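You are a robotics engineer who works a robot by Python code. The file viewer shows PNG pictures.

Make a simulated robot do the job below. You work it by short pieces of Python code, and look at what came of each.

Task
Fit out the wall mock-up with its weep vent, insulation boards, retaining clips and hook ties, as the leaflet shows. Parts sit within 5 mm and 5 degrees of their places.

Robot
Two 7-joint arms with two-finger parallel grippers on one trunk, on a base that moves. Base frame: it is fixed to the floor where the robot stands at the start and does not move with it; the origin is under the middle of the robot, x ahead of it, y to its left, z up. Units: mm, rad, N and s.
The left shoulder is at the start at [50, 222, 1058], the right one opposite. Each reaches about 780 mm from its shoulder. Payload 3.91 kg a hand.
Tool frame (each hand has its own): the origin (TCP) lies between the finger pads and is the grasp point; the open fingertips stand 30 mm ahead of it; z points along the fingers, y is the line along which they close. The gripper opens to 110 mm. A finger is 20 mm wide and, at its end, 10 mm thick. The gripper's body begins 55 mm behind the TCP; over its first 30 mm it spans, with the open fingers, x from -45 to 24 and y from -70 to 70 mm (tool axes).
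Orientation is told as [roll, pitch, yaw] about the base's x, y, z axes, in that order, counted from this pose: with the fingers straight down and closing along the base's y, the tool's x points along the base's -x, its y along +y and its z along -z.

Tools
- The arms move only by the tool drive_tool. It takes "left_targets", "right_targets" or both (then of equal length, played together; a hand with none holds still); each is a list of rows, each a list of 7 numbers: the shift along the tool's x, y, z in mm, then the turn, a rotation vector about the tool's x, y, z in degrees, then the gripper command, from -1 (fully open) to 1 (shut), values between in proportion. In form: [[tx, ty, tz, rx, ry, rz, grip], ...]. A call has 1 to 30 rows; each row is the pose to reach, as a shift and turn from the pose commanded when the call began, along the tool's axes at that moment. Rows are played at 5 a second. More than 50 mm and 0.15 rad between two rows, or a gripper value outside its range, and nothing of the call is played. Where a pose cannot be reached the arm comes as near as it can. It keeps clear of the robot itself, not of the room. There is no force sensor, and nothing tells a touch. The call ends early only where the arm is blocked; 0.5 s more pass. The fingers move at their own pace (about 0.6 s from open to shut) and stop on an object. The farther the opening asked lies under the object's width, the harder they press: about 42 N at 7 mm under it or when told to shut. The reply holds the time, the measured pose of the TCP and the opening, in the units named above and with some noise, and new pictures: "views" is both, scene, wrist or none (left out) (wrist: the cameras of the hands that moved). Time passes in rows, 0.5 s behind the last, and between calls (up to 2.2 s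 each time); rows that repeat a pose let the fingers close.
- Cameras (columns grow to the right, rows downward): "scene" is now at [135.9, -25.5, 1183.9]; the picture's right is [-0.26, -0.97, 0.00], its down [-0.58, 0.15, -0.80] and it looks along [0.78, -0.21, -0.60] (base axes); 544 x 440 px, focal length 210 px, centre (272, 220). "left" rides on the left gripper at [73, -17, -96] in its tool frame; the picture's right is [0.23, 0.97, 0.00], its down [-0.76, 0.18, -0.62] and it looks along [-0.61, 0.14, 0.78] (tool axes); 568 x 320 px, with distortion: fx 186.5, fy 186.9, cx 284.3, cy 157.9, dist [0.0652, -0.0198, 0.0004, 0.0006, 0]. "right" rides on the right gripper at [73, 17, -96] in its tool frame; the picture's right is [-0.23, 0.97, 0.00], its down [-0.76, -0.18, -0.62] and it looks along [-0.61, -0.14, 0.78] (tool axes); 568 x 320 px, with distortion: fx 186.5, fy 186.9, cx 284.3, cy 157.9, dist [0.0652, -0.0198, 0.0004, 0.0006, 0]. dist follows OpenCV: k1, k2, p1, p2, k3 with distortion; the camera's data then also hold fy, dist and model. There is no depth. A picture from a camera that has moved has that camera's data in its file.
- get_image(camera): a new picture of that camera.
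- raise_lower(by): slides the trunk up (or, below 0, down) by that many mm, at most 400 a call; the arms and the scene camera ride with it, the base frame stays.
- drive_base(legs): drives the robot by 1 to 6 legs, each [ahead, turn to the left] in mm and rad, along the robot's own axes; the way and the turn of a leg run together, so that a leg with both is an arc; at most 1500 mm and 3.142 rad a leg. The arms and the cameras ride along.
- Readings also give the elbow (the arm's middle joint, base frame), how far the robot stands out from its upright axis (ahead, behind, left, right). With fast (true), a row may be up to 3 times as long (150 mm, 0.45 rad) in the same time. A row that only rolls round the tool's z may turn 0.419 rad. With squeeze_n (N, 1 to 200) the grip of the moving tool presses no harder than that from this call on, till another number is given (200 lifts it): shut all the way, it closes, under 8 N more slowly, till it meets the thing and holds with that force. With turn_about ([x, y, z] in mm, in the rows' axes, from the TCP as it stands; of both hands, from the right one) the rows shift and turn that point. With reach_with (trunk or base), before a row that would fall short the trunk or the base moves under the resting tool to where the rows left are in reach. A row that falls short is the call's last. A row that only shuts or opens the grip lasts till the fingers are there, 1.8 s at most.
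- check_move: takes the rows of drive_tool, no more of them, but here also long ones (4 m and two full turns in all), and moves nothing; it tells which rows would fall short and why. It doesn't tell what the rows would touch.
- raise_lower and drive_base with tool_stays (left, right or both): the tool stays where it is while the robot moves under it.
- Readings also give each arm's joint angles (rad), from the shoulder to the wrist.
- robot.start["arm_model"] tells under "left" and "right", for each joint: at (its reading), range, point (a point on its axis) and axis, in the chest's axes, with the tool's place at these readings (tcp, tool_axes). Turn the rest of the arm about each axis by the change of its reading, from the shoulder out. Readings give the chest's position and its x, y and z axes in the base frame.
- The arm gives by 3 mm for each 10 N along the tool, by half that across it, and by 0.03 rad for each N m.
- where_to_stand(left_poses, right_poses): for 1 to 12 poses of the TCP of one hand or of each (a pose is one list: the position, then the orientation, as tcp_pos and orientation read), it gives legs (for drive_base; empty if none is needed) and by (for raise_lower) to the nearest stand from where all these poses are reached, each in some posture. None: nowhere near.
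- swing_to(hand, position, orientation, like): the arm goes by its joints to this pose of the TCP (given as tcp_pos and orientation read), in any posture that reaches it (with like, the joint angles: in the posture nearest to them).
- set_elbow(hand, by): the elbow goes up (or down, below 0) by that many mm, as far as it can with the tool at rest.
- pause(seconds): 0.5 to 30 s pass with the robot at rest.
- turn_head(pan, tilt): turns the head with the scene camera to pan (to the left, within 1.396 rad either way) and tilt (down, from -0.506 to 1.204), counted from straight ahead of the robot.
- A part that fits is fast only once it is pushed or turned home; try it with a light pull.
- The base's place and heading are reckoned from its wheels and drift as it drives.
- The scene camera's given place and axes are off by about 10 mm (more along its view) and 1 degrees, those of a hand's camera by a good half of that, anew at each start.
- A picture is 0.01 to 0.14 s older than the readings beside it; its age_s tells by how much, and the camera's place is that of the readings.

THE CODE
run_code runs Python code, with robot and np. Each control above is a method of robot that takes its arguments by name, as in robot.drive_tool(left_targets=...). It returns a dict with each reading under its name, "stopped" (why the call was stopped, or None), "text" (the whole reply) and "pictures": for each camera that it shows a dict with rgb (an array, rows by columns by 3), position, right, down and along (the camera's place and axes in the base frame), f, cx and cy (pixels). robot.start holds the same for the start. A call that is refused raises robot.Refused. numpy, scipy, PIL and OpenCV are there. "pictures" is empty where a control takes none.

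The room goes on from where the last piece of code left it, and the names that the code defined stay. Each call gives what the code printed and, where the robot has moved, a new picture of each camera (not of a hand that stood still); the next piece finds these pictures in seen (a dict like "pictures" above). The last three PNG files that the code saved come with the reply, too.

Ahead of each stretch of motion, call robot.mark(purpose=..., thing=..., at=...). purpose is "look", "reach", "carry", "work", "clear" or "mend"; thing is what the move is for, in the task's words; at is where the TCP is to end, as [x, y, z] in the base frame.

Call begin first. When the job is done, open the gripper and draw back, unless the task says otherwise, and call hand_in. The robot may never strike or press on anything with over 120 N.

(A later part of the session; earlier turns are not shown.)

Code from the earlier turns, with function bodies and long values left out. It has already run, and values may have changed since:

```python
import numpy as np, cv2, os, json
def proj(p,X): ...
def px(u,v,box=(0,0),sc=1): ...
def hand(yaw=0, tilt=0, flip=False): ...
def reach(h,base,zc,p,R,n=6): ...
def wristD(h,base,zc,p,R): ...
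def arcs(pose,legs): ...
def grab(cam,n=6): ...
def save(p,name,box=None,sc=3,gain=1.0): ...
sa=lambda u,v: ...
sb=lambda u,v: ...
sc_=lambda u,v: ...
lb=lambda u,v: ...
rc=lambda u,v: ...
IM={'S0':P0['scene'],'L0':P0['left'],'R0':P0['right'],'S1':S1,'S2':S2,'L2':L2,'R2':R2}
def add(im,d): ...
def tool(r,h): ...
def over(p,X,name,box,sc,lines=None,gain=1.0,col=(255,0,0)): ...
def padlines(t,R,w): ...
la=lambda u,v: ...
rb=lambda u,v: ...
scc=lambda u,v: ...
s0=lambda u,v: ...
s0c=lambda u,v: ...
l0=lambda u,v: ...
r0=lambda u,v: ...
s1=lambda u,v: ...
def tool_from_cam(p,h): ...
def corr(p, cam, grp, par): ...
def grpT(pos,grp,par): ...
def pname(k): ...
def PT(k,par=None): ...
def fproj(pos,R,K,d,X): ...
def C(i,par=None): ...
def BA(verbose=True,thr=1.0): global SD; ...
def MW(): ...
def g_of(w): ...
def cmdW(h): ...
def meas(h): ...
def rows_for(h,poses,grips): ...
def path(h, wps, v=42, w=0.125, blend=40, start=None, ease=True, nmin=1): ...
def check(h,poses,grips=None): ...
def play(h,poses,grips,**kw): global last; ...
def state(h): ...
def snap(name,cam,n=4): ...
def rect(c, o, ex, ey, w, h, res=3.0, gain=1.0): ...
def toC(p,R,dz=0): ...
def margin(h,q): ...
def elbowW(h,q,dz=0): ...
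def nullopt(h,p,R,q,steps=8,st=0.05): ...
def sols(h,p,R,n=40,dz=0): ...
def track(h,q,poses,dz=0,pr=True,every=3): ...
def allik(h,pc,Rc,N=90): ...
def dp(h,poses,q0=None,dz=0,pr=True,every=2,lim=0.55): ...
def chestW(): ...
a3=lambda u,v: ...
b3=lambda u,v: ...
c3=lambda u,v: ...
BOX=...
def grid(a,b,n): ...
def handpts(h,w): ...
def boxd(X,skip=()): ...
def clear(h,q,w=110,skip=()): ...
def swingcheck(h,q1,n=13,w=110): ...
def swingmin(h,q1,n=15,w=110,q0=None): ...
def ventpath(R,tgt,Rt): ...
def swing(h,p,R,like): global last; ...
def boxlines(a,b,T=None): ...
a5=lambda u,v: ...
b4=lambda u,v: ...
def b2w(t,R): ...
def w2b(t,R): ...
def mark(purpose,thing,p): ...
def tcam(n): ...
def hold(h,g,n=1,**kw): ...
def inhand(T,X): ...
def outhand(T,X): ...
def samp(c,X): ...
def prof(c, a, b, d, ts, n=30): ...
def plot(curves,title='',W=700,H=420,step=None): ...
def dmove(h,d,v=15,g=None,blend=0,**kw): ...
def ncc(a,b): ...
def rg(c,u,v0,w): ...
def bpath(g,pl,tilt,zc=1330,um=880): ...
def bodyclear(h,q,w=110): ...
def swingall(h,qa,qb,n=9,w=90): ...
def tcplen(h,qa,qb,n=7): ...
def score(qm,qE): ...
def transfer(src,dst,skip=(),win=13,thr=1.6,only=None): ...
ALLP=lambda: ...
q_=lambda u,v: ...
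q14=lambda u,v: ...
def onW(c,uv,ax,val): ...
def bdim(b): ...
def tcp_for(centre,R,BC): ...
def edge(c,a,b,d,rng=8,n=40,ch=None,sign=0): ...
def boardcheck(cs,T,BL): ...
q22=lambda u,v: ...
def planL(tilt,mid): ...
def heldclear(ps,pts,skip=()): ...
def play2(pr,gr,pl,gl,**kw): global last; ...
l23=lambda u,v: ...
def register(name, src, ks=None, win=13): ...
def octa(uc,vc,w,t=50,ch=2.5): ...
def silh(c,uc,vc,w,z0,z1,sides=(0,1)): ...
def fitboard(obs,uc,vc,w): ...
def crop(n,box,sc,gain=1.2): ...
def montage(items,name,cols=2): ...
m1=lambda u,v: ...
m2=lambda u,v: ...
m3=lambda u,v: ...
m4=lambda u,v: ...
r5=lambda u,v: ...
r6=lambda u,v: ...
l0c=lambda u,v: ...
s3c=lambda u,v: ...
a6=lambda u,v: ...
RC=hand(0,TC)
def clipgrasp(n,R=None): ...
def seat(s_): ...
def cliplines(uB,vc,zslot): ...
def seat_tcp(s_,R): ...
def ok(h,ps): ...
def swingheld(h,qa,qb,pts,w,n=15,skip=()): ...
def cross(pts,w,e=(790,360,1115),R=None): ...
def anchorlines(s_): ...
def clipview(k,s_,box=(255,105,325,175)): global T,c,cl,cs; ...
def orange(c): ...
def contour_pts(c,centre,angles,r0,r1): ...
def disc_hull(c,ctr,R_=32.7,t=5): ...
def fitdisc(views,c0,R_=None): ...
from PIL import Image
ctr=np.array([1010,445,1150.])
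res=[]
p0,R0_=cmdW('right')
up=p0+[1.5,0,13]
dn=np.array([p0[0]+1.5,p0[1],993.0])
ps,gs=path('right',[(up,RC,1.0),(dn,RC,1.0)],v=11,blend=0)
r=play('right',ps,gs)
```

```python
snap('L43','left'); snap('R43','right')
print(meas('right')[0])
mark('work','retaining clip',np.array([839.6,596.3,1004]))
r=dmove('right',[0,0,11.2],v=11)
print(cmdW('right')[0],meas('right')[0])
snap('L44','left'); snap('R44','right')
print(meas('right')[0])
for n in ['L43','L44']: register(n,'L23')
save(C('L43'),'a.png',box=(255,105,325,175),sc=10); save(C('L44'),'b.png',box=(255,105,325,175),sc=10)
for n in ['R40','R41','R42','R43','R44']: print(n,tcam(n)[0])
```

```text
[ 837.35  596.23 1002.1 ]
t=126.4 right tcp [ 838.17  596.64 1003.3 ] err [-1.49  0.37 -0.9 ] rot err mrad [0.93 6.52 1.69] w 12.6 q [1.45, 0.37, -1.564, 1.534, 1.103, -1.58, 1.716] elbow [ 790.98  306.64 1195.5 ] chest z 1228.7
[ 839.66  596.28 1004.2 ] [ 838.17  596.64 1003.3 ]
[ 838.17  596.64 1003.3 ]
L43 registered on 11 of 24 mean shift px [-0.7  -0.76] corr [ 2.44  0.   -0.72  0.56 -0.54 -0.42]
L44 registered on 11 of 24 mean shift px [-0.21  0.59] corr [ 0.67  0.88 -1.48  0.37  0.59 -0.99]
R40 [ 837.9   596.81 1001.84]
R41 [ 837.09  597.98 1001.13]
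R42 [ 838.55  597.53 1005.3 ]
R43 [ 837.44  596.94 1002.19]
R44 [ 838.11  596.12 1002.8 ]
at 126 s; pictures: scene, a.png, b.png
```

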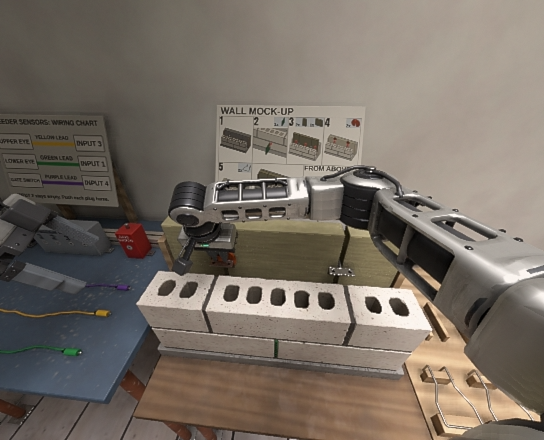

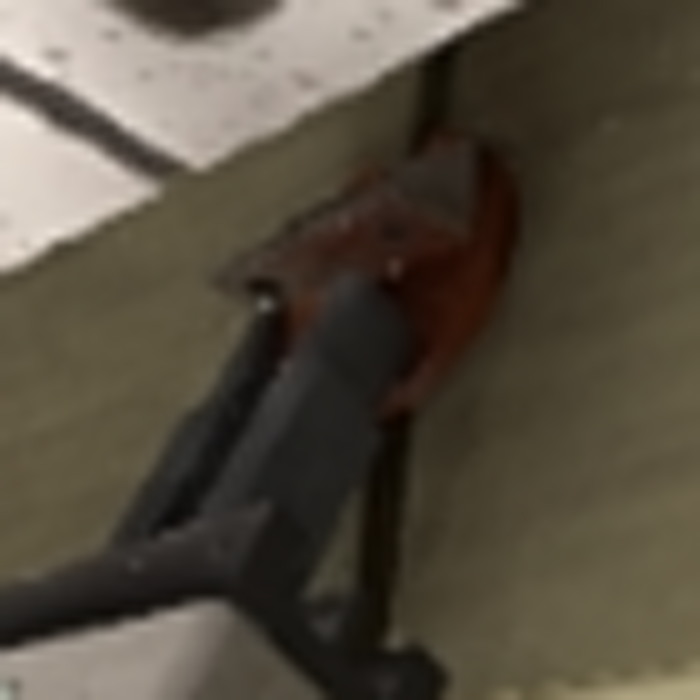

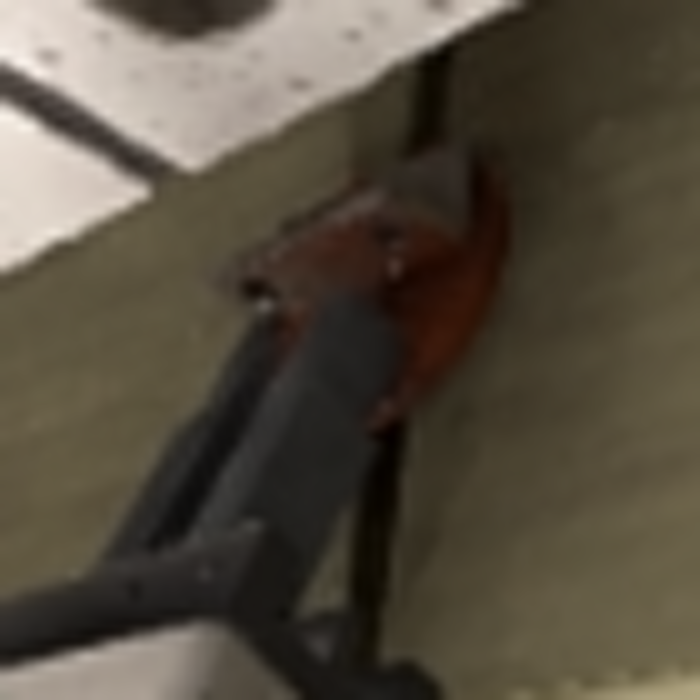

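```python
import cv2
def crop(n,box,sc,gain=1.6):
    im=np.clip(IM[n]['rgb'].astype(float)*gain,0,255).astype(np.uint8)[box[1]:box[3],box[0]:box[2]]
    return cv2.resize(im,None,fx=sc,fy=sc,interpolation=cv2.INTER_CUBIC)
print(type(IM['R43']),IM['R43'].keys())
b=(235,80,335,170)
row=[crop(n,b,4) for n in ['R41','R43','R44','R42']]
b2=(265,110,315,160)
row2=[crop(n,b2,8) for n in ['L41','L43','L44','L42']]
Image.fromarray(np.vstack([np.hstack(row),np.hstack(row2)])).save('a.png')
def shift(n1,n2,box):
    a=cv2.cvtColor(IM[n1]['rgb'].astype(np.float32),cv2.COLOR_RGB2GRAY); b=cv2.cvtColor(IM[n2]['rgb'].astype(np.float32),cv2.COLOR_RGB2GRAY)
    m=np.zeros(a.shape,np.uint8); m[box[1]:box[3],box[0]:box[2]]=1
    w=np.eye(2,3,dtype=np.float32)
    t=a[box[1]:box[3],box[0]:box[2]]; w[0,2]=box[0]; w[1,2]=box[1]
    cc,w=cv2.findTransformECC(t,b,w,cv2.MOTION_TRANSLATION,(3,100,1e-6),None,1)
    return np.round(w[:,2]-box[:2],2)
for n in ['R40','R43','R44','R42']:
    print(n,'plate',shift('R41',n,(240,88,322,112)),'brick',shift('R41',n,(130,20,300,75)),'fingers',shift('R41',n,(240,150,330,200)))
```

```text
<class 'dict'> dict_keys(['position', 'right', 'down', 'along', 'f', 'cx', 'cy', 'fy', 'dist', 'model', 'age_s', 'rgb'])
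R40 plate [ 0.43 -0.63] brick [ 0.67 -1.27] fingers [-0.02  0.01]
R43 plate [-0.55 -0.62] brick [-0.51 -1.82] fingers [-0.09  0.06]
R44 plate [-0.26 -2.35] brick [ 0.62 -5.21] fingers [0.03 0.04]
R42 plate [-1.31 -3.76] brick [-0.14 -6.12] fingers [-0.1   0.08]
at 126 s; pictures: a.png
```

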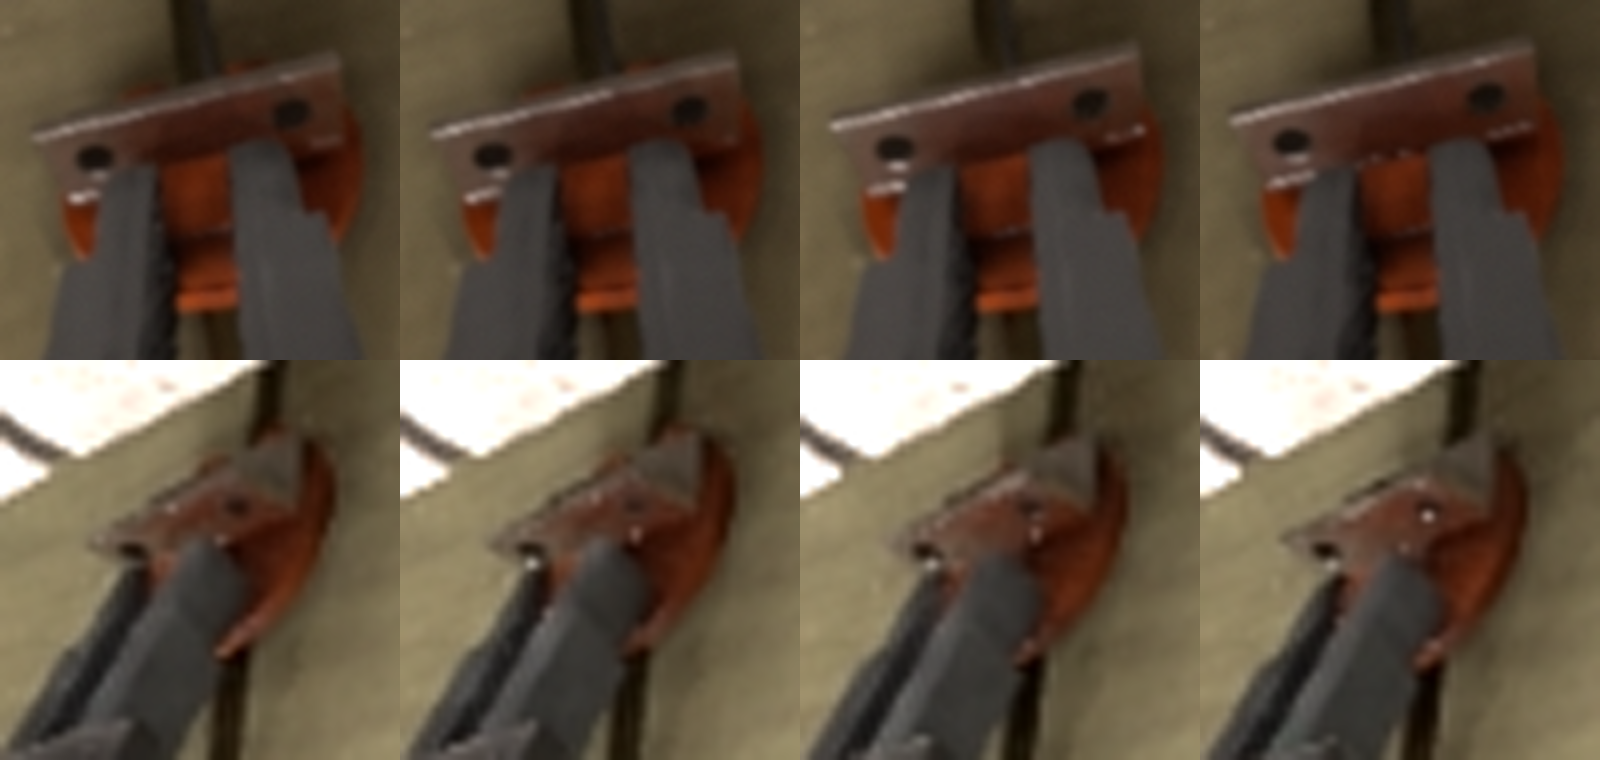

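```python
g2=clipgrasp(2); print(g2)
g2=np.array(g2 if np.ndim(g2[0])==0 else g2[0])+[-0.7,-0.7,0]
pre2=g2+[-16,0,42]
p0,_=cmdW('right')
wps=[(p0+[-12,0,28],RC,g_of(32)),((812,545,1080),RC,g_of(32)),((790,360,1110),RC,g_of(32)),((770,140,1100),RC,g_of(32)),((725,-120,1000),RC,g_of(32)),(pre2,RC,g_of(32))]
ps,gs=path('right',wps)
print(len(ps)); print(ok('right',ps[:30]))
print(check('right',ps[:30]))
import sys
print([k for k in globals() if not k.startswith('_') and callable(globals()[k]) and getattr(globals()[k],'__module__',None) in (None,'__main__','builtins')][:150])
```

```text
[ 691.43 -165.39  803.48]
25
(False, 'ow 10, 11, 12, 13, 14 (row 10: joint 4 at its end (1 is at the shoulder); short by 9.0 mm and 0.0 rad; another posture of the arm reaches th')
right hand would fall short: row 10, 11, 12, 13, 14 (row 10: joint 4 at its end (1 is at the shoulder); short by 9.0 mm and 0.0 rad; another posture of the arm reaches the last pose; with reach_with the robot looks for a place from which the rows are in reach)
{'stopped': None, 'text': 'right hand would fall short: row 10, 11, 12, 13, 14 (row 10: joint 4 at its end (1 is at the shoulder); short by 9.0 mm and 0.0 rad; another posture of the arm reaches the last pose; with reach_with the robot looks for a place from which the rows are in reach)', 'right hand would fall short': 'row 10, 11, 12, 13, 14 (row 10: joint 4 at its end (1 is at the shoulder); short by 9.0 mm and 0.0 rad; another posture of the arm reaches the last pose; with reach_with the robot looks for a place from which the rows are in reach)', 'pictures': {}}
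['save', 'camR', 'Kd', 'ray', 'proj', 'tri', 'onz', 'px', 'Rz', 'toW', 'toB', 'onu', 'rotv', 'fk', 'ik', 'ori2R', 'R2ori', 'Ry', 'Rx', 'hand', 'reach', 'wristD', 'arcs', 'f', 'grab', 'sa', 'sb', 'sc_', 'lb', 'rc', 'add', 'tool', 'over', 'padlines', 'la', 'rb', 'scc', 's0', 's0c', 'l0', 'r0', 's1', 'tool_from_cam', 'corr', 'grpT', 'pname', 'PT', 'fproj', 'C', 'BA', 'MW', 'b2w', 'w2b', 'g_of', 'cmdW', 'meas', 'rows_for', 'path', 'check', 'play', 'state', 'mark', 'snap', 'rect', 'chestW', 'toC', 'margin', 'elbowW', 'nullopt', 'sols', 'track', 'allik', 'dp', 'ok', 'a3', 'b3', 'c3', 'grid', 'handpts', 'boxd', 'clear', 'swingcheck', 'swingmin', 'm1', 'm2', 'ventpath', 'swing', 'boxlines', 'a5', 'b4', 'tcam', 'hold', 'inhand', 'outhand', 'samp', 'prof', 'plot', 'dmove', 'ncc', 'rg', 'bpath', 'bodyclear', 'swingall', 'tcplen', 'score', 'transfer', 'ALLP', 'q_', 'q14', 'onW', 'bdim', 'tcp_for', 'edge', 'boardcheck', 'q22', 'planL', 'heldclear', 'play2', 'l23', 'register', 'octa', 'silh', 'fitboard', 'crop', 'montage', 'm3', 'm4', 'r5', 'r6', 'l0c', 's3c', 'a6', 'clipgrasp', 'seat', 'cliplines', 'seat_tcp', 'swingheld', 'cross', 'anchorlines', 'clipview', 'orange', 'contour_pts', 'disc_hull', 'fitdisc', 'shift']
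at 126 s; pictures: scene
```

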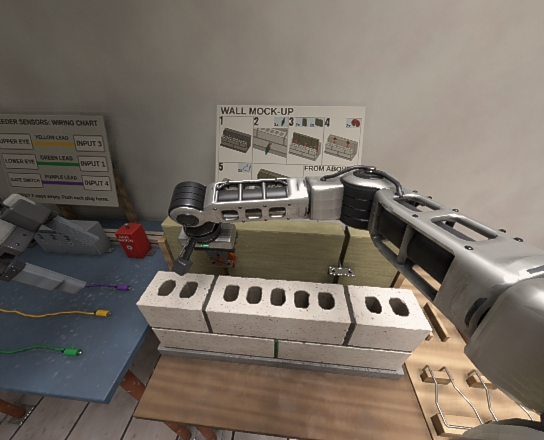

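```python
def tryp(wps,**kw):
    ps,gs=path('right',wps,**kw)
    o=ok('right',ps[:30]); return len(ps),o
go=g_of(32)
for u in [810,830,850]:
  for z in [1100,1130]:
    wps=[(p0+[-12,0,28],RC,go),((815,545,1075),RC,go),((u,360,z),RC,go),((u,140,z),RC,go),((740,-120,1010),RC,go),(pre2,RC,go)]
    print(u,z,tryp(wps))
print(BOX.keys()); print({k:np.round(v) for k,v in BOX.items()})
```

```text
810 1100 (25, (True, ''))
810 1130 (26, (True, ''))
830 1100 (25, (True, ''))
830 1130 (26, (True, ''))
850 1100 (26, (True, ''))
850 1130 (26, (True, ''))
dict_keys(['brick', 'slab', 'leaf', 'plates', 'table', 'clips', 'ties', 'leaflet1', 'leaflet2', 'leaflet3', 'room', 'bR', 'bL', 'bM'])
{'brick': array([[715, 143, 713],
       [806, 744, 958]]), 'slab': array([[ 700,  125,  713],
       [1010,  762,  756]]), 'leaf': array([[ 862,  124,  713],
       [1000,  762, 1005]]), 'plates': array([[833, 255, 940],
       [862, 630, 961]]), 'table': array([[ 580, -280,  680],
       [1190,  765,  727]]), 'clips': array([[ 610, -206,  725],
       [ 725, -132,  798]]), 'ties': array([[ 615, -112,  725],
       [ 770,   90,  765]]), 'leaflet1': array([[1000,  200, 1000],
       [1200,  690, 1100]]), 'leaflet2': array([[1050,  230, 1100],
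       [1200,  656, 1190]]), 'leaflet3': array([[1100,  230, 1190],
       [1200,  656, 1285]]), 'room': array([[ 1195, -2000,     0],
       [ 1300,  2000,  2500]]), 'bR': array([[ 863,  149,  761],
       [ 917,  291, 1056]]), 'bL': array([[ 865,  601,  761],
       [ 917,  744, 1056]]), 'bM': array([[ 865,  298,  761],
       [ 917,  593, 1056]])}
at 126 s; pictures: scene
```

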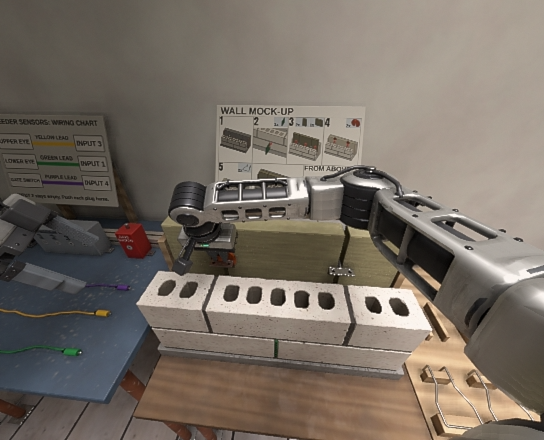

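```python
for u,z,v2,w3 in [(810,1085,140,(745,-100,990)),(810,1070,140,(745,-100,980)),(812,1085,120,(730,-120,950))]:
    wps=[(p0+[-12,0,28],RC,go),((815,545,1065),RC,go),((u,360,z),RC,go),((u,v2,z),RC,go),(w3,RC,go),(pre2,RC,go),(g2,RC,go)]
    print(u,z,tryp(wps))
wps=[(p0+[-12,0,28],RC,go),((815,545,1065),RC,go),((810,360,1085),RC,go),((810,140,1085),RC,go),((745,-100,990),RC,go),(pre2,RC,go),(g2,RC,go)]
ps,gs=path('right',wps)
q0=np.array([1.45, 0.37, -1.564, 1.534, 1.103, -1.58, 1.716])
out=track('right',q0,ps,every=2)
print(type(out))
```

```text
810 1085 (25, (True, ''))
810 1070 (25, (True, ''))
812 1085 (25, (True, ''))
0 [ 832.  596. 1023.] True [ 1.55  0.37 -1.64  1.57  1.19 -1.56  1.76] m 0.44 elb [ 794.  310. 1222.]
2 [ 815.  533. 1065.] True [ 1.79  0.56 -1.79  1.86  1.37 -1.52  1.85] m 0.49 elb [ 798.  251. 1281.]
4 [ 812.  451. 1075.] True [ 1.82  0.84 -1.77  2.12  1.35 -1.56  1.82] m 0.44 elb [ 790.  167. 1277.]
6 [ 810.  368. 1083.] True [ 1.78  1.17 -1.67  2.31  1.33 -1.62  1.67] m 0.38 elb [ 756.   79. 1255.]
8 [ 810.  284. 1085.] True [ 1.6   1.52 -1.45  2.42  1.32 -1.62  1.42] m 0.39 elb [ 688.    3. 1232.]
10 [ 810.  201. 1085.] True [ 1.38  1.88 -1.26  2.43  1.38 -1.44  1.11] m 0.56 elb [ 593.  -46. 1249.]
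12 [ 804.  120. 1076.] True [ 1.17  2.21 -1.24  2.36  1.48 -1.13  0.8 ] m 0.36 elb [ 509.  -52. 1299.]
14 [ 784.   45. 1047.] True [ 1.27  2.39 -1.49  2.26  1.49 -1.    0.48] m 0.18 elb [ 451.  -49. 1290.]
16 [ 764.  -30. 1018.] True [ 1.11  2.47 -1.64  2.08  1.68 -0.72  0.13] m 0.09 elb [ 438.  -36. 1326.]
18 [741. -99. 981.] True [ 1.07  2.44 -1.83  1.86  1.96 -0.57 -0.27] m 0.12 elb [ 448.  -38. 1328.]
20 [ 709. -134.  916.] True [ 1.15  2.36 -2.1   1.69  2.18 -0.41 -0.61] m 0.2 elb [ 460.  -48. 1301.]
22 [ 679. -164.  846.] True [ 1.48  2.36 -2.36  1.46  2.19 -0.44 -0.82] m 0.2 elb [ 445.  -54. 1233.]
24 [ 691. -166.  803.] True [ 1.76  2.38 -2.44  1.31  1.97 -0.52 -0.76] m 0.13 elb [ 444.  -49. 1175.]
<class 'list'>
at 126 s; pictures: scene
```

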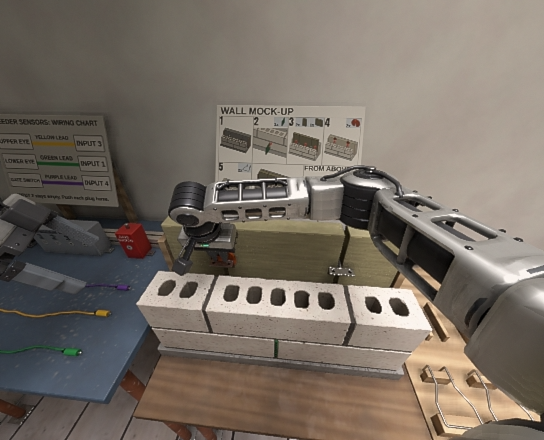

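```python
p0,_=cmdW('right')
mark('work','retaining clip',np.array([p0[0],p0[1],1001.5]))
P=lambda z: np.array([p0[0],p0[1],z])
play('right',[(P(999.5),RC),(P(995.5),RC),(P(995.5),RC),(P(1000.8),RC)],[1,1,1,1])
e=p0+[-14,0,30]
mark('clear','retaining clip',e)
ps,gs=path('right',[(e,RC,go)],v=14)
play('right',[(P(1000.8),RC)]*3+ps,[go]*3+list(gs))
snap('L45','left'); snap('R45','right'); snap('S45','scene')
register('L45','L23')
save(C('L45'),'a.png',box=(255,105,325,175),sc=10,gain=1.5); save(C('R45'),'b.png',box=(220,40,350,170),sc=6,gain=1.5)
```

```text
t=127.5 right tcp [ 838.39  598.66 1002.6 ] err [-1.27  2.38  1.8 ] rot err mrad [-0.01  6.52  2.34] w 12.6 q [1.447, 0.365, -1.562, 1.527, 1.1, -1.583, 1.714] elbow [ 793.46  310.35 1193.2 ] chest z 1228.7
t=129.8 right tcp [ 826.02  595.78 1034.3 ] err [ 0.36 -0.5   0.1 ] rot err mrad [ 2.8  -1.48  0.41] w 31.5 q [1.489, 0.368, -1.522, 1.588, 1.133, -1.658, 1.744] elbow [ 792.27  308.1  1206.  ] chest z 1228.8
L45 registered on 11 of 24 mean shift px [-0.45  0.86] corr [ 0.84  0.47 -1.16  1.25  1.76 -0.59]
at 130 s; pictures: scene, right, a.png, b.png
```

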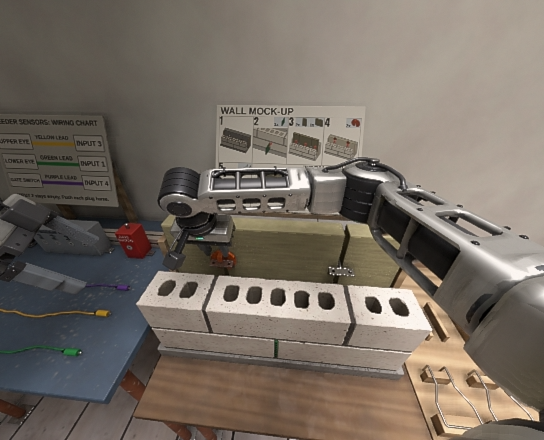

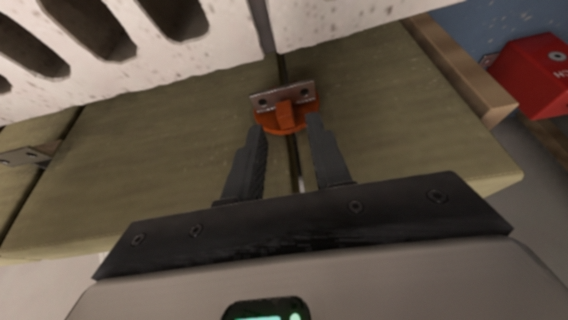

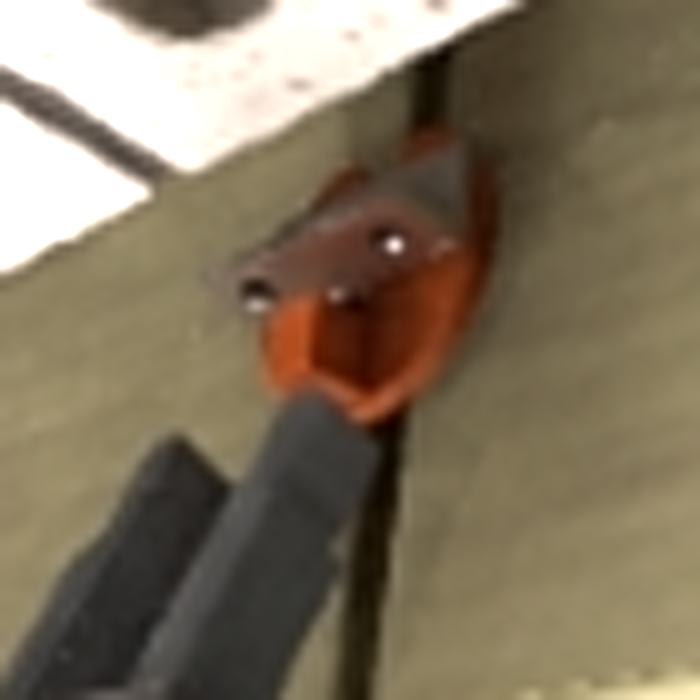

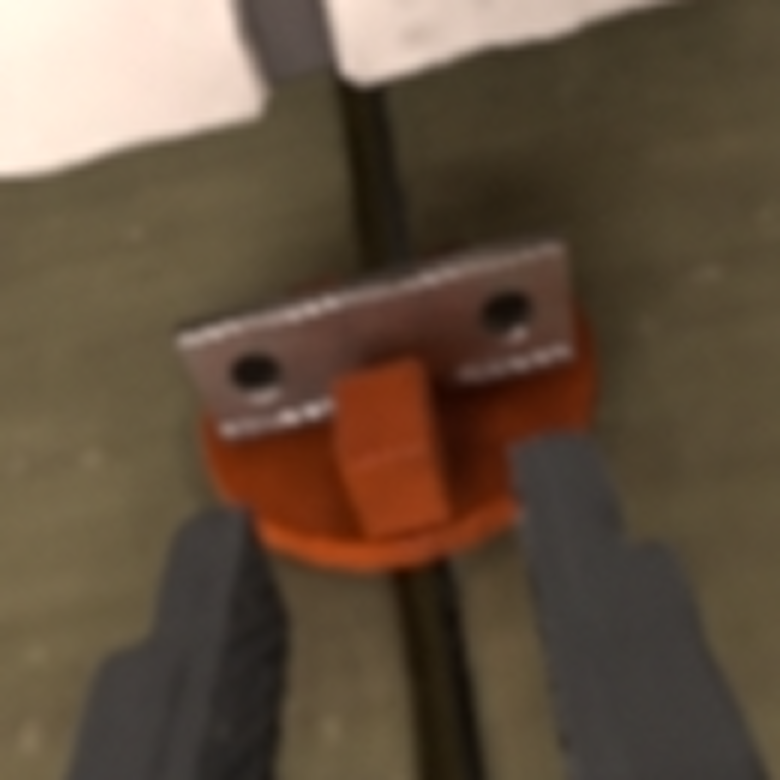

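```python
from scipy.optimize import least_squares
def blob(n,uv,r=4,dark=True):
    g=IM[n]['rgb'].astype(float).mean(2); x,y=int(round(uv[0])),int(round(uv[1]))
    sub=g[y-r:y+r+1,x-r:x+r+1]; t=(np.median(sub)+sub.min())/2 if dark else (np.median(sub)+sub.max())/2
    w=np.clip(t-sub,0,None) if dark else np.clip(sub-t,0,None)
    yy,xx=np.mgrid[-r:r+1,-r:r+1]; return np.array([x+(w*xx).sum()/w.sum(),y+(w*yy).sum()/w.sum()])
A=anchorlines('L'); print([np.round(a[:5],1) for a in A][:2],len(A))
c=C('R45')
holesL=np.array([[844.2,616.5,959.7],[844.2,576.4,959.7]])
print(proj(c,holesL), blob('R45',px(507,313,(220,40),6)),blob('R45',px(255,372,(220,40),6)))
CL=cliplines(858.8,596.7,960.0)
over(c,np.zeros((0,3)),'a.png',(235,65,335,150),10,lines=A+CL,gain=1.5,col=(0,255,255))
over(C('L45'),np.zeros((0,3)),'b.png',(265,110,315,160),18,lines=A+CL,gain=1.5,col=(0,255,255))
```

```text
[array([[833.8, 566.7, 959.7],
       [833.8, 626.7, 959.7],
       [857. , 626.7, 959.7],
       [857. , 566.7, 959.7],
       [833.8, 566.7, 959.7]]), array([[857. , 594.7, 958.5],
       [880. , 594.7, 958.5]])] 5
[[302.17  90.32]
 [260.08 100.5 ]] [303.67  91.04] [261.92 101.43]
at 130 s; pictures: a.png, b.png
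```

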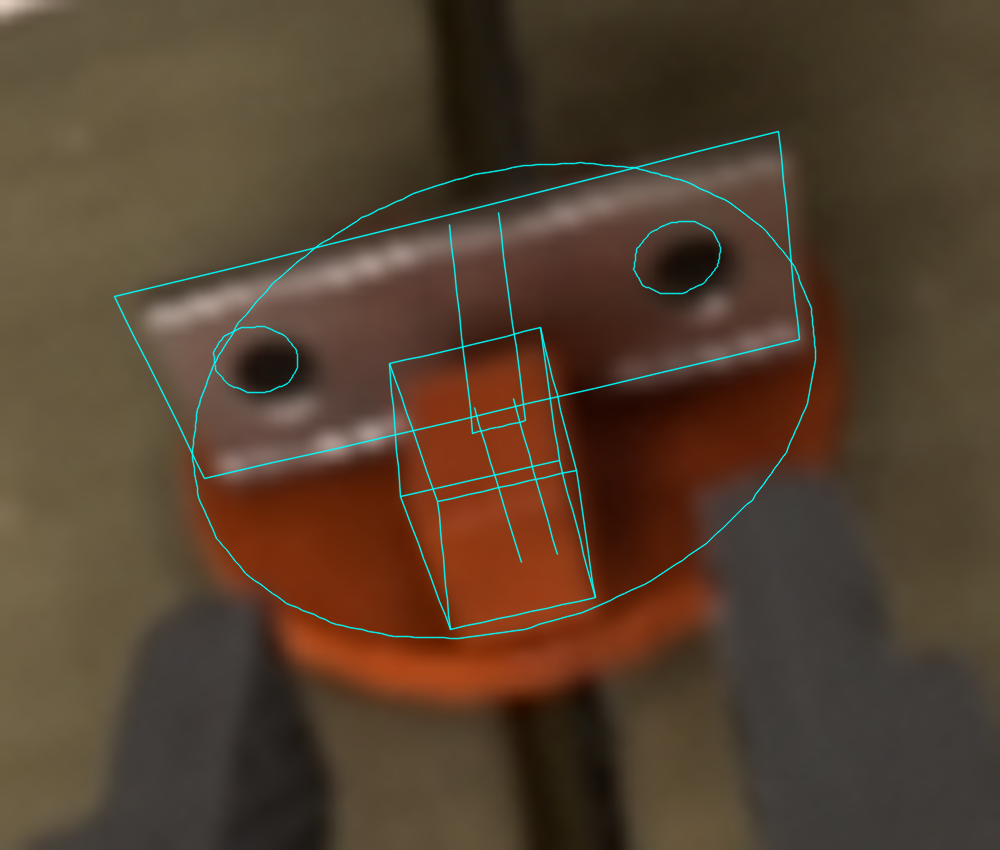

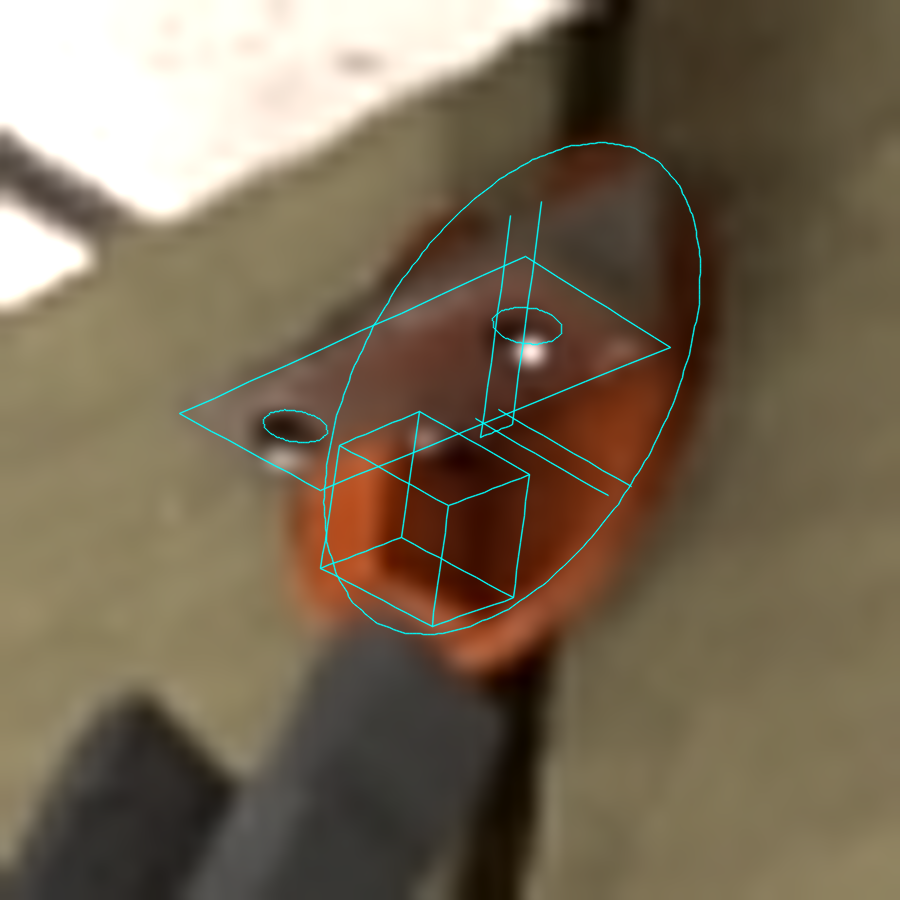

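```python
def chroma(n):
    im=IM[n]['rgb'].astype(float); return (im[...,0]-im[...,1])
def viewch(ns,box,sc):
    out=[]
    for n in ns:
        im=IM[n]['rgb'].astype(float)[box[1]:box[3],box[0]:box[2]]
        a=np.clip(im*1.8,0,255); ch=(im[...,0]-im[...,1])/(im[...,0]+im[...,1]+10); b=np.clip(ch*450,0,255)[...,None].repeat(3,2)
        out.append(np.vstack([cv2.resize(x.astype(np.uint8),None,fx=sc,fy=sc,interpolation=cv2.INTER_CUBIC) for x in (a,b)]))
    return np.hstack(out)
Image.fromarray(viewch(['L41','L43','L45'],(272,113,312,153),13)).save('a.png')
Image.fromarray(viewch(['R45'],(240,72,332,145),9)).save('b.png')
for n in ['L43','L45']: print(n,shift('L41',n,(225,85,290,118)),shift('L41',n,(300,60,345,100)),shift('L41',n,(350,110,385,150)))
```

```text
L43 [-0.09 -0.09] [-0.19 -0.11] [-0.18 -0.09]
L45 [-1.04  0.17] [-1.17  0.34] [-0.92  0.54]
at 130 s; pictures: a.png, b.png
```

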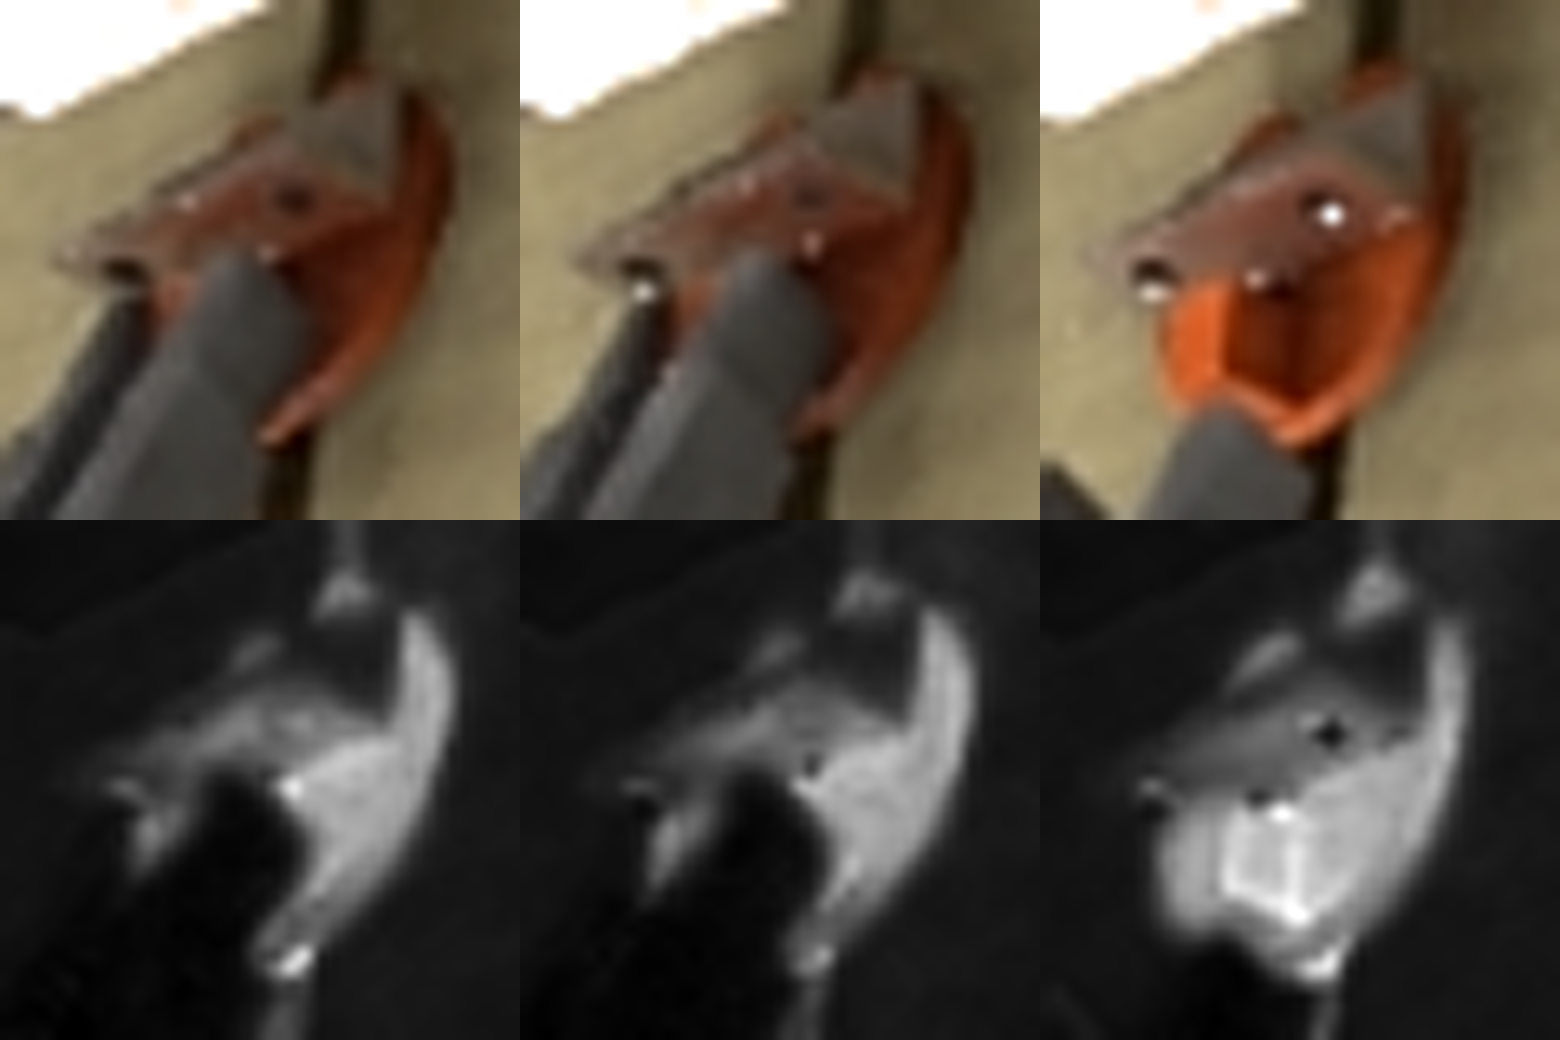

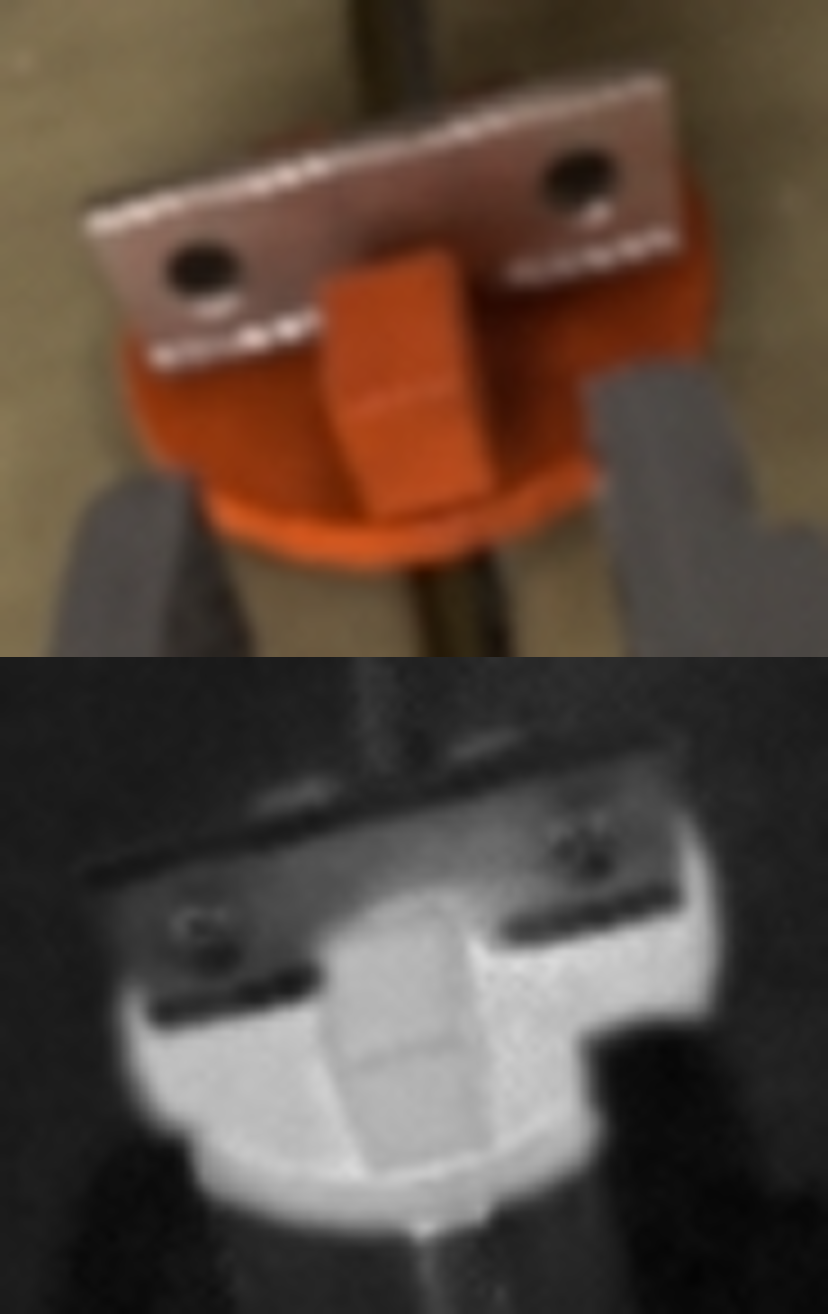

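```python
from scipy.ndimage import map_coordinates, gaussian_filter
from scipy.spatial import ConvexHull
def Rm(tilt=0,yaw=0,roll=0):
    from scipy.spatial.transform import Rotation as Ro
    return Ro.from_euler('xyz',[roll,tilt,yaw],degrees=True).as_matrix()   # tilt>0: top leans toward +u (boards)
def hull2(c,ctr,R,Rad=32.7,t=5):
    a=np.linspace(0,2*np.pi,120,endpoint=False); X=np.vstack([np.c_[np.full(120,s*t/2),Rad*np.cos(a),Rad*np.sin(a)] for s in (-1,1)])@R.T+ctr
    uv=proj(c,X); h=ConvexHull(uv); return h.equations,uv[h.vertices]
def sdist(eq,P): return (P@eq[:,:2].T+eq[:,2]).max(1)
def edgepts(n,cen,angs,r0,r1,mode='lin'):
    im=IM[n]['rgb'].astype(float); ch=im[...,0]-im[...,1]*1.08
    out=[]
    for a in angs:
        d=np.array([np.cos(np.radians(a)),np.sin(np.radians(a))]); rr=np.arange(r0(a) if callable(r0) else r0,r1(a) if callable(r1) else r1,0.1)
        P=cen+rr[:,None]*d; v=map_coordinates(ch,[P[:,1],P[:,0]],order=3)
        g=-np.gradient(gaussian_filter(v,3)); k=np.argmax(g)
        if 3<k<len(rr)-4: out.append(P[k])
    return np.array(out)
def guided(n,c,ctr,angs,w=2.8):
    eq,V=hull2(c,ctr,np.eye(3)); cen=proj(c,ctr[None])[0]
    def rad(a):
        d=np.array([np.cos(np.radians(a)),np.sin(np.radians(a))]); den=eq[:,:2]@d; m=den>1e-9
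        return np.min(-(eq[m,:2]@cen+eq[m,2])/den[m])
    return edgepts(n,cen,angs,lambda a:rad(a)-w,lambda a:rad(a)+w)
ctr0=np.array([860.5,596.7,954.3])
def shifted(n,d):
    c=dict(C(n)); c['cx']+=d[0]; c['cy']+=d[1]; return c
for n in ['L41','L43','L45']:
    c=C(n); print(n,proj(c,holesL).round(2).tolist())
cR=shifted('R45',(1.67,0.82))
PL={}
PL['L45']=guided('L45',C('L45'),ctr0,list(range(-45,100,5))+[-118,-113,-108,-80,-75,-70]+list(range(135,160,5)))
for n in ['L41','L43']: PL[n]=guided(n,C(n),ctr0,list(range(-45,100,5))+[-113,-108,-80,-75,-70])
PR=guided('R45',cR,ctr0,list(range(-28,5,4))+list(range(48,124,4))+list(range(148,182,4))+[-135,-130,-125,-85,-80,-75],w=4)
def show(n,c,P,box,sc,lines=[],gain=1.7):
    im=np.clip(IM[n]['rgb'].astype(float)*gain,0,255).astype(np.uint8)[box[1]:box[3],box[0]:box[2]]
    im=np.ascontiguousarray(cv2.resize(im,None,fx=sc,fy=sc,interpolation=cv2.INTER_CUBIC))
    f=lambda p:tuple(np.round((np.asarray(p)-box[:2]+0.5)*sc-0.5).astype(int))
    for L in lines:
        for a,b in zip(L[:-1],L[1:]): cv2.line(im,f(a),f(b),(0,255,255),1,cv2.LINE_AA)
    for p in P: cv2.circle(im,f(p),2,(255,255,0),-1)
    return im
def V(c,ctr,R=np.eye(3),Rad=32.7):
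    v=hull2(c,ctr,R,Rad)[1]; return np.vstack([v,v[:1]])
Image.fromarray(np.hstack([show(n,C(n),PL[n],(272,113,312,153),13,[V(C(n),ctr0)]+[proj(C(n),a) for a in A]) for n in ['L41','L43','L45']])).save('a.png')
Image.fromarray(show('R45',cR,PR,(240,72,332,145),10,[V(cR,ctr0)]+[proj(cR,a) for a in A])).save('b.png')
```

```text
L41 [[294.87, 128.13], [281.99, 133.68]]
L43 [[295.0, 128.19], [282.13, 133.71]]
L45 [[293.76, 127.6], [280.9, 133.19]]
at 130 s; pictures: a.png, b.png
```

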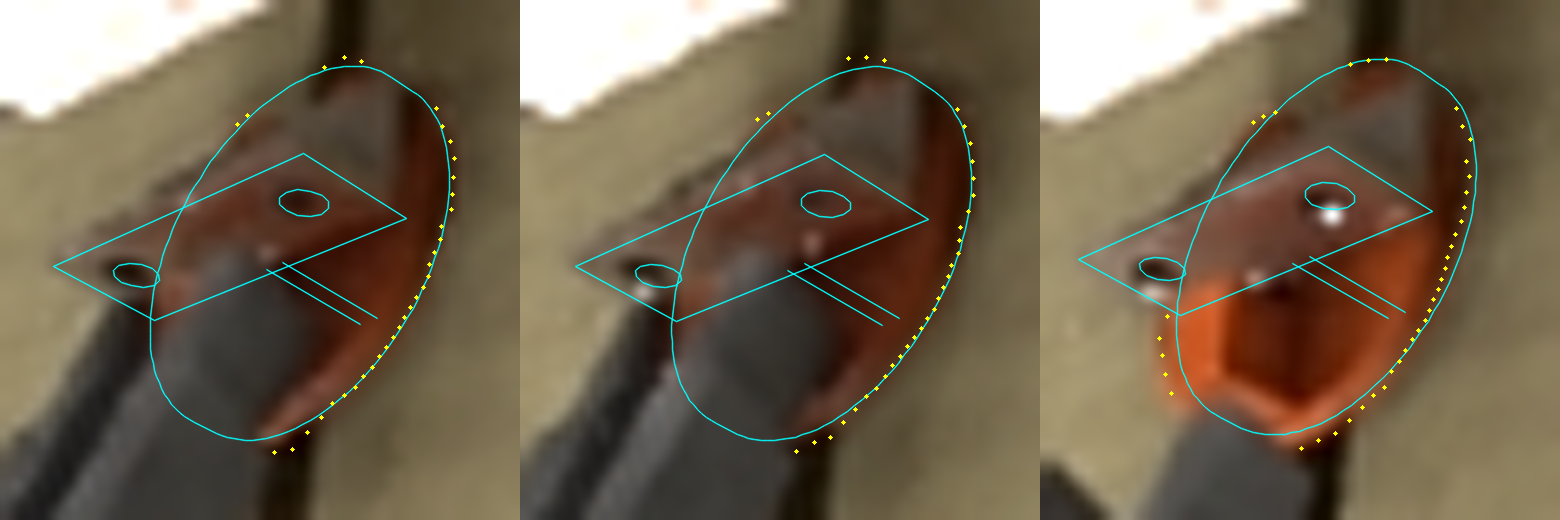

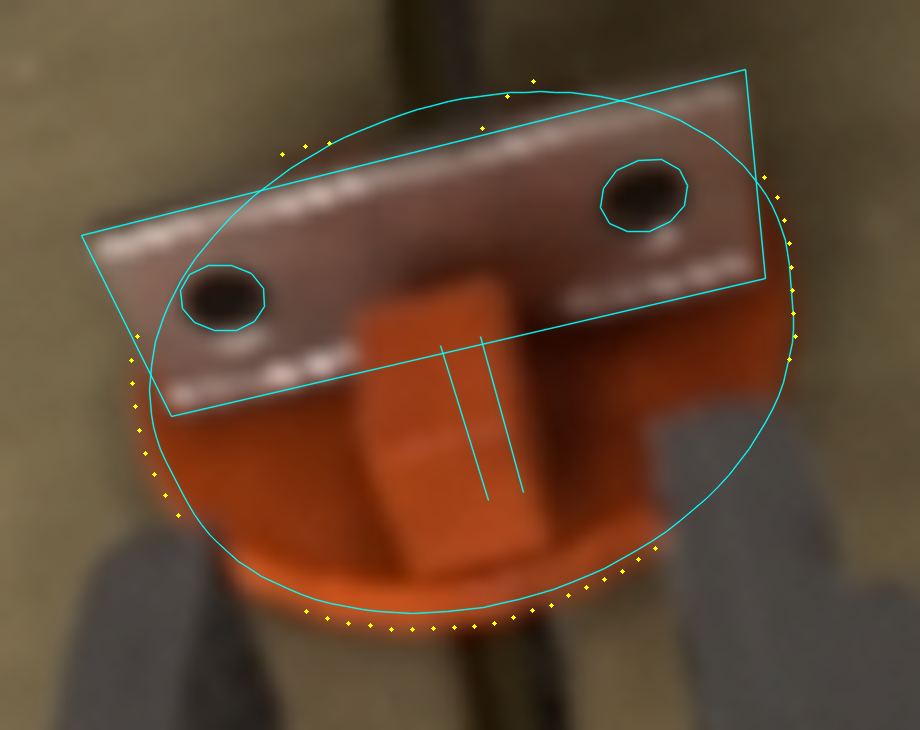

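```python
cL={'L41':shifted('L41',(-0.8,-0.3)),'L43':shifted('L43',(-1.0,-0.45)),'L45':shifted('L45',(-0.75,0.4))}
def fitpose(views,free_yaw=True):
    def f(x):
        R=Rm(x[3],x[4]); r=[]
        for k,(c,P,wt) in enumerate(views):
            eq,_=hull2(c,x[:3],R); r+=list(wt*(sdist(eq,P)-x[5+k]))
        r+=[(x[2]-954.3)/3,(x[1]-596.7)/3,x[4]/5]+[(d-0.6)/1.0 for d in x[5:]]
        return np.array(r)
    s=least_squares(f,np.r_[ctr0,0,0,[0.6]*len(views)],loss='soft_l1',f_scale=0.4,diff_step=None,x_scale=1.0)
    J=s.jac; cov=np.linalg.inv(J.T@J)*max(np.mean(s.fun**2),0.05)
    return s.x,np.sqrt(np.diag(cov)),np.sqrt(np.mean(s.fun**2))
PRg=np.array([p for p in PR if not (abs(p[0]-287.7)<1 and abs(p[1]-84.4)<1)])
for nm,vw in [('L41',[(cL['L41'],PL['L41'],1)]),('L43',[(cL['L43'],PL['L43'],1)]),('L45',[(cL['L45'],PL['L45'],1)]),('R45',[(cR,PRg,1)]),('both',[(cL['L45'],PL['L45'],1),(cR,PRg,1)])]:
    x,sd,rms=fitpose(vw); print(nm,x.round(2),sd.round(2),round(rms,2))
# tab corners -> roll
tb=np.array([px(u,v,(240,72),9) for u,v in [(325,275),(452,243),(340,415),(468,380),(372,525),(497,495)]])
def tabpts(c3,R,dz0=13.6,dz1=29.8,L=18.4,w=13.7):
    X=np.array([[-2.5-L,-w/2,dz0],[-2.5-L,w/2,dz0],[-2.5-L,-w/2,dz1],[-2.5-L,w/2,dz1],[-2.5,-w/2,dz1],[-2.5,w/2,dz1]]); return X@R.T+c3
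s=least_squares(lambda y:np.r_[(proj(cR,tabpts(x[:3],Rm(x[3],x[4],y[0]),y[1],y[2],y[3]))-tb).ravel(),(y[3]-18.4)/3],[0,13.6,29.8,18.4])
print(s.x.round(2),s.fun.round(1))
```

```text
L41 [862.12 596.41 955.01  -3.27   2.95   1.01] [0.69 0.66 0.68 1.07 0.86 0.22] 0.24
L43 [862.45 596.44 954.97  -2.15   3.08   1.  ] [0.65 0.62 0.61 0.99 0.79 0.19] 0.21
L45 [860.81 596.27 955.25  -0.94   4.13   0.86] [0.59 0.65 0.52 0.55 0.67 0.11] 0.23
R45 [860.02 596.08 955.02   0.72   0.36   0.85] [1.05 0.16 1.09 0.47 0.61 0.26] 0.35
both [860.54 596.03 954.56   0.5    1.12   0.49   0.98] [0.28 0.11 0.3  0.39 0.52 0.1  0.12] 0.33
[-1.11 12.82 31.47 16.37] [-1.1  0.3 -0.4 -0.1 -1.   0.2  0.4  0.1  0.3 -0.2  0.8 -0.4 -0.7]
at 130 s; pictures: none, as the robot has not moved
```

```python
wps=[((815,545,1065),RC,go),((810,360,1085),RC,go),((810,140,1085),RC,go),((745,-100,990),RC,go),(pre2,RC,go)]
ps,gs=path('right',wps)
o=ok('right',ps+[(g2,RC)]); print(len(ps),o)
if o[0]:
    mark('reach','retaining clip',g2)
    play('right',ps,gs)
    snap('R46','right'); snap('S46','scene'); snap('L46','left')
    c=C('R46'); print(tcam('R46')[0],pre2)
    over(c,np.zeros((0,3)),'a.png',(220,40,350,170),7,lines=cliplines(713.3,-164.75,765)+padlines(g2,RC,32),gain=1.4,col=(0,255,255))
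    save(c,'b.png',sc=2)
```

```text
24 (True, '')
t=135.1 right tcp [ 671.64 -164.86  845.1 ] err [-3.09  1.23 -0.38] rot err mrad [ 2.8  -1.48  0.41] w 31.5 q [1.651, 2.477, -2.302, 1.438, 1.908, -0.578, -0.712] elbow [ 413.82  -41.95 1205.1 ] chest z 1233.9
[ 673.39 -165.1   845.35] [ 674.73 -166.09  845.48]
at 135 s; pictures: scene, right, a.png, b.png
```

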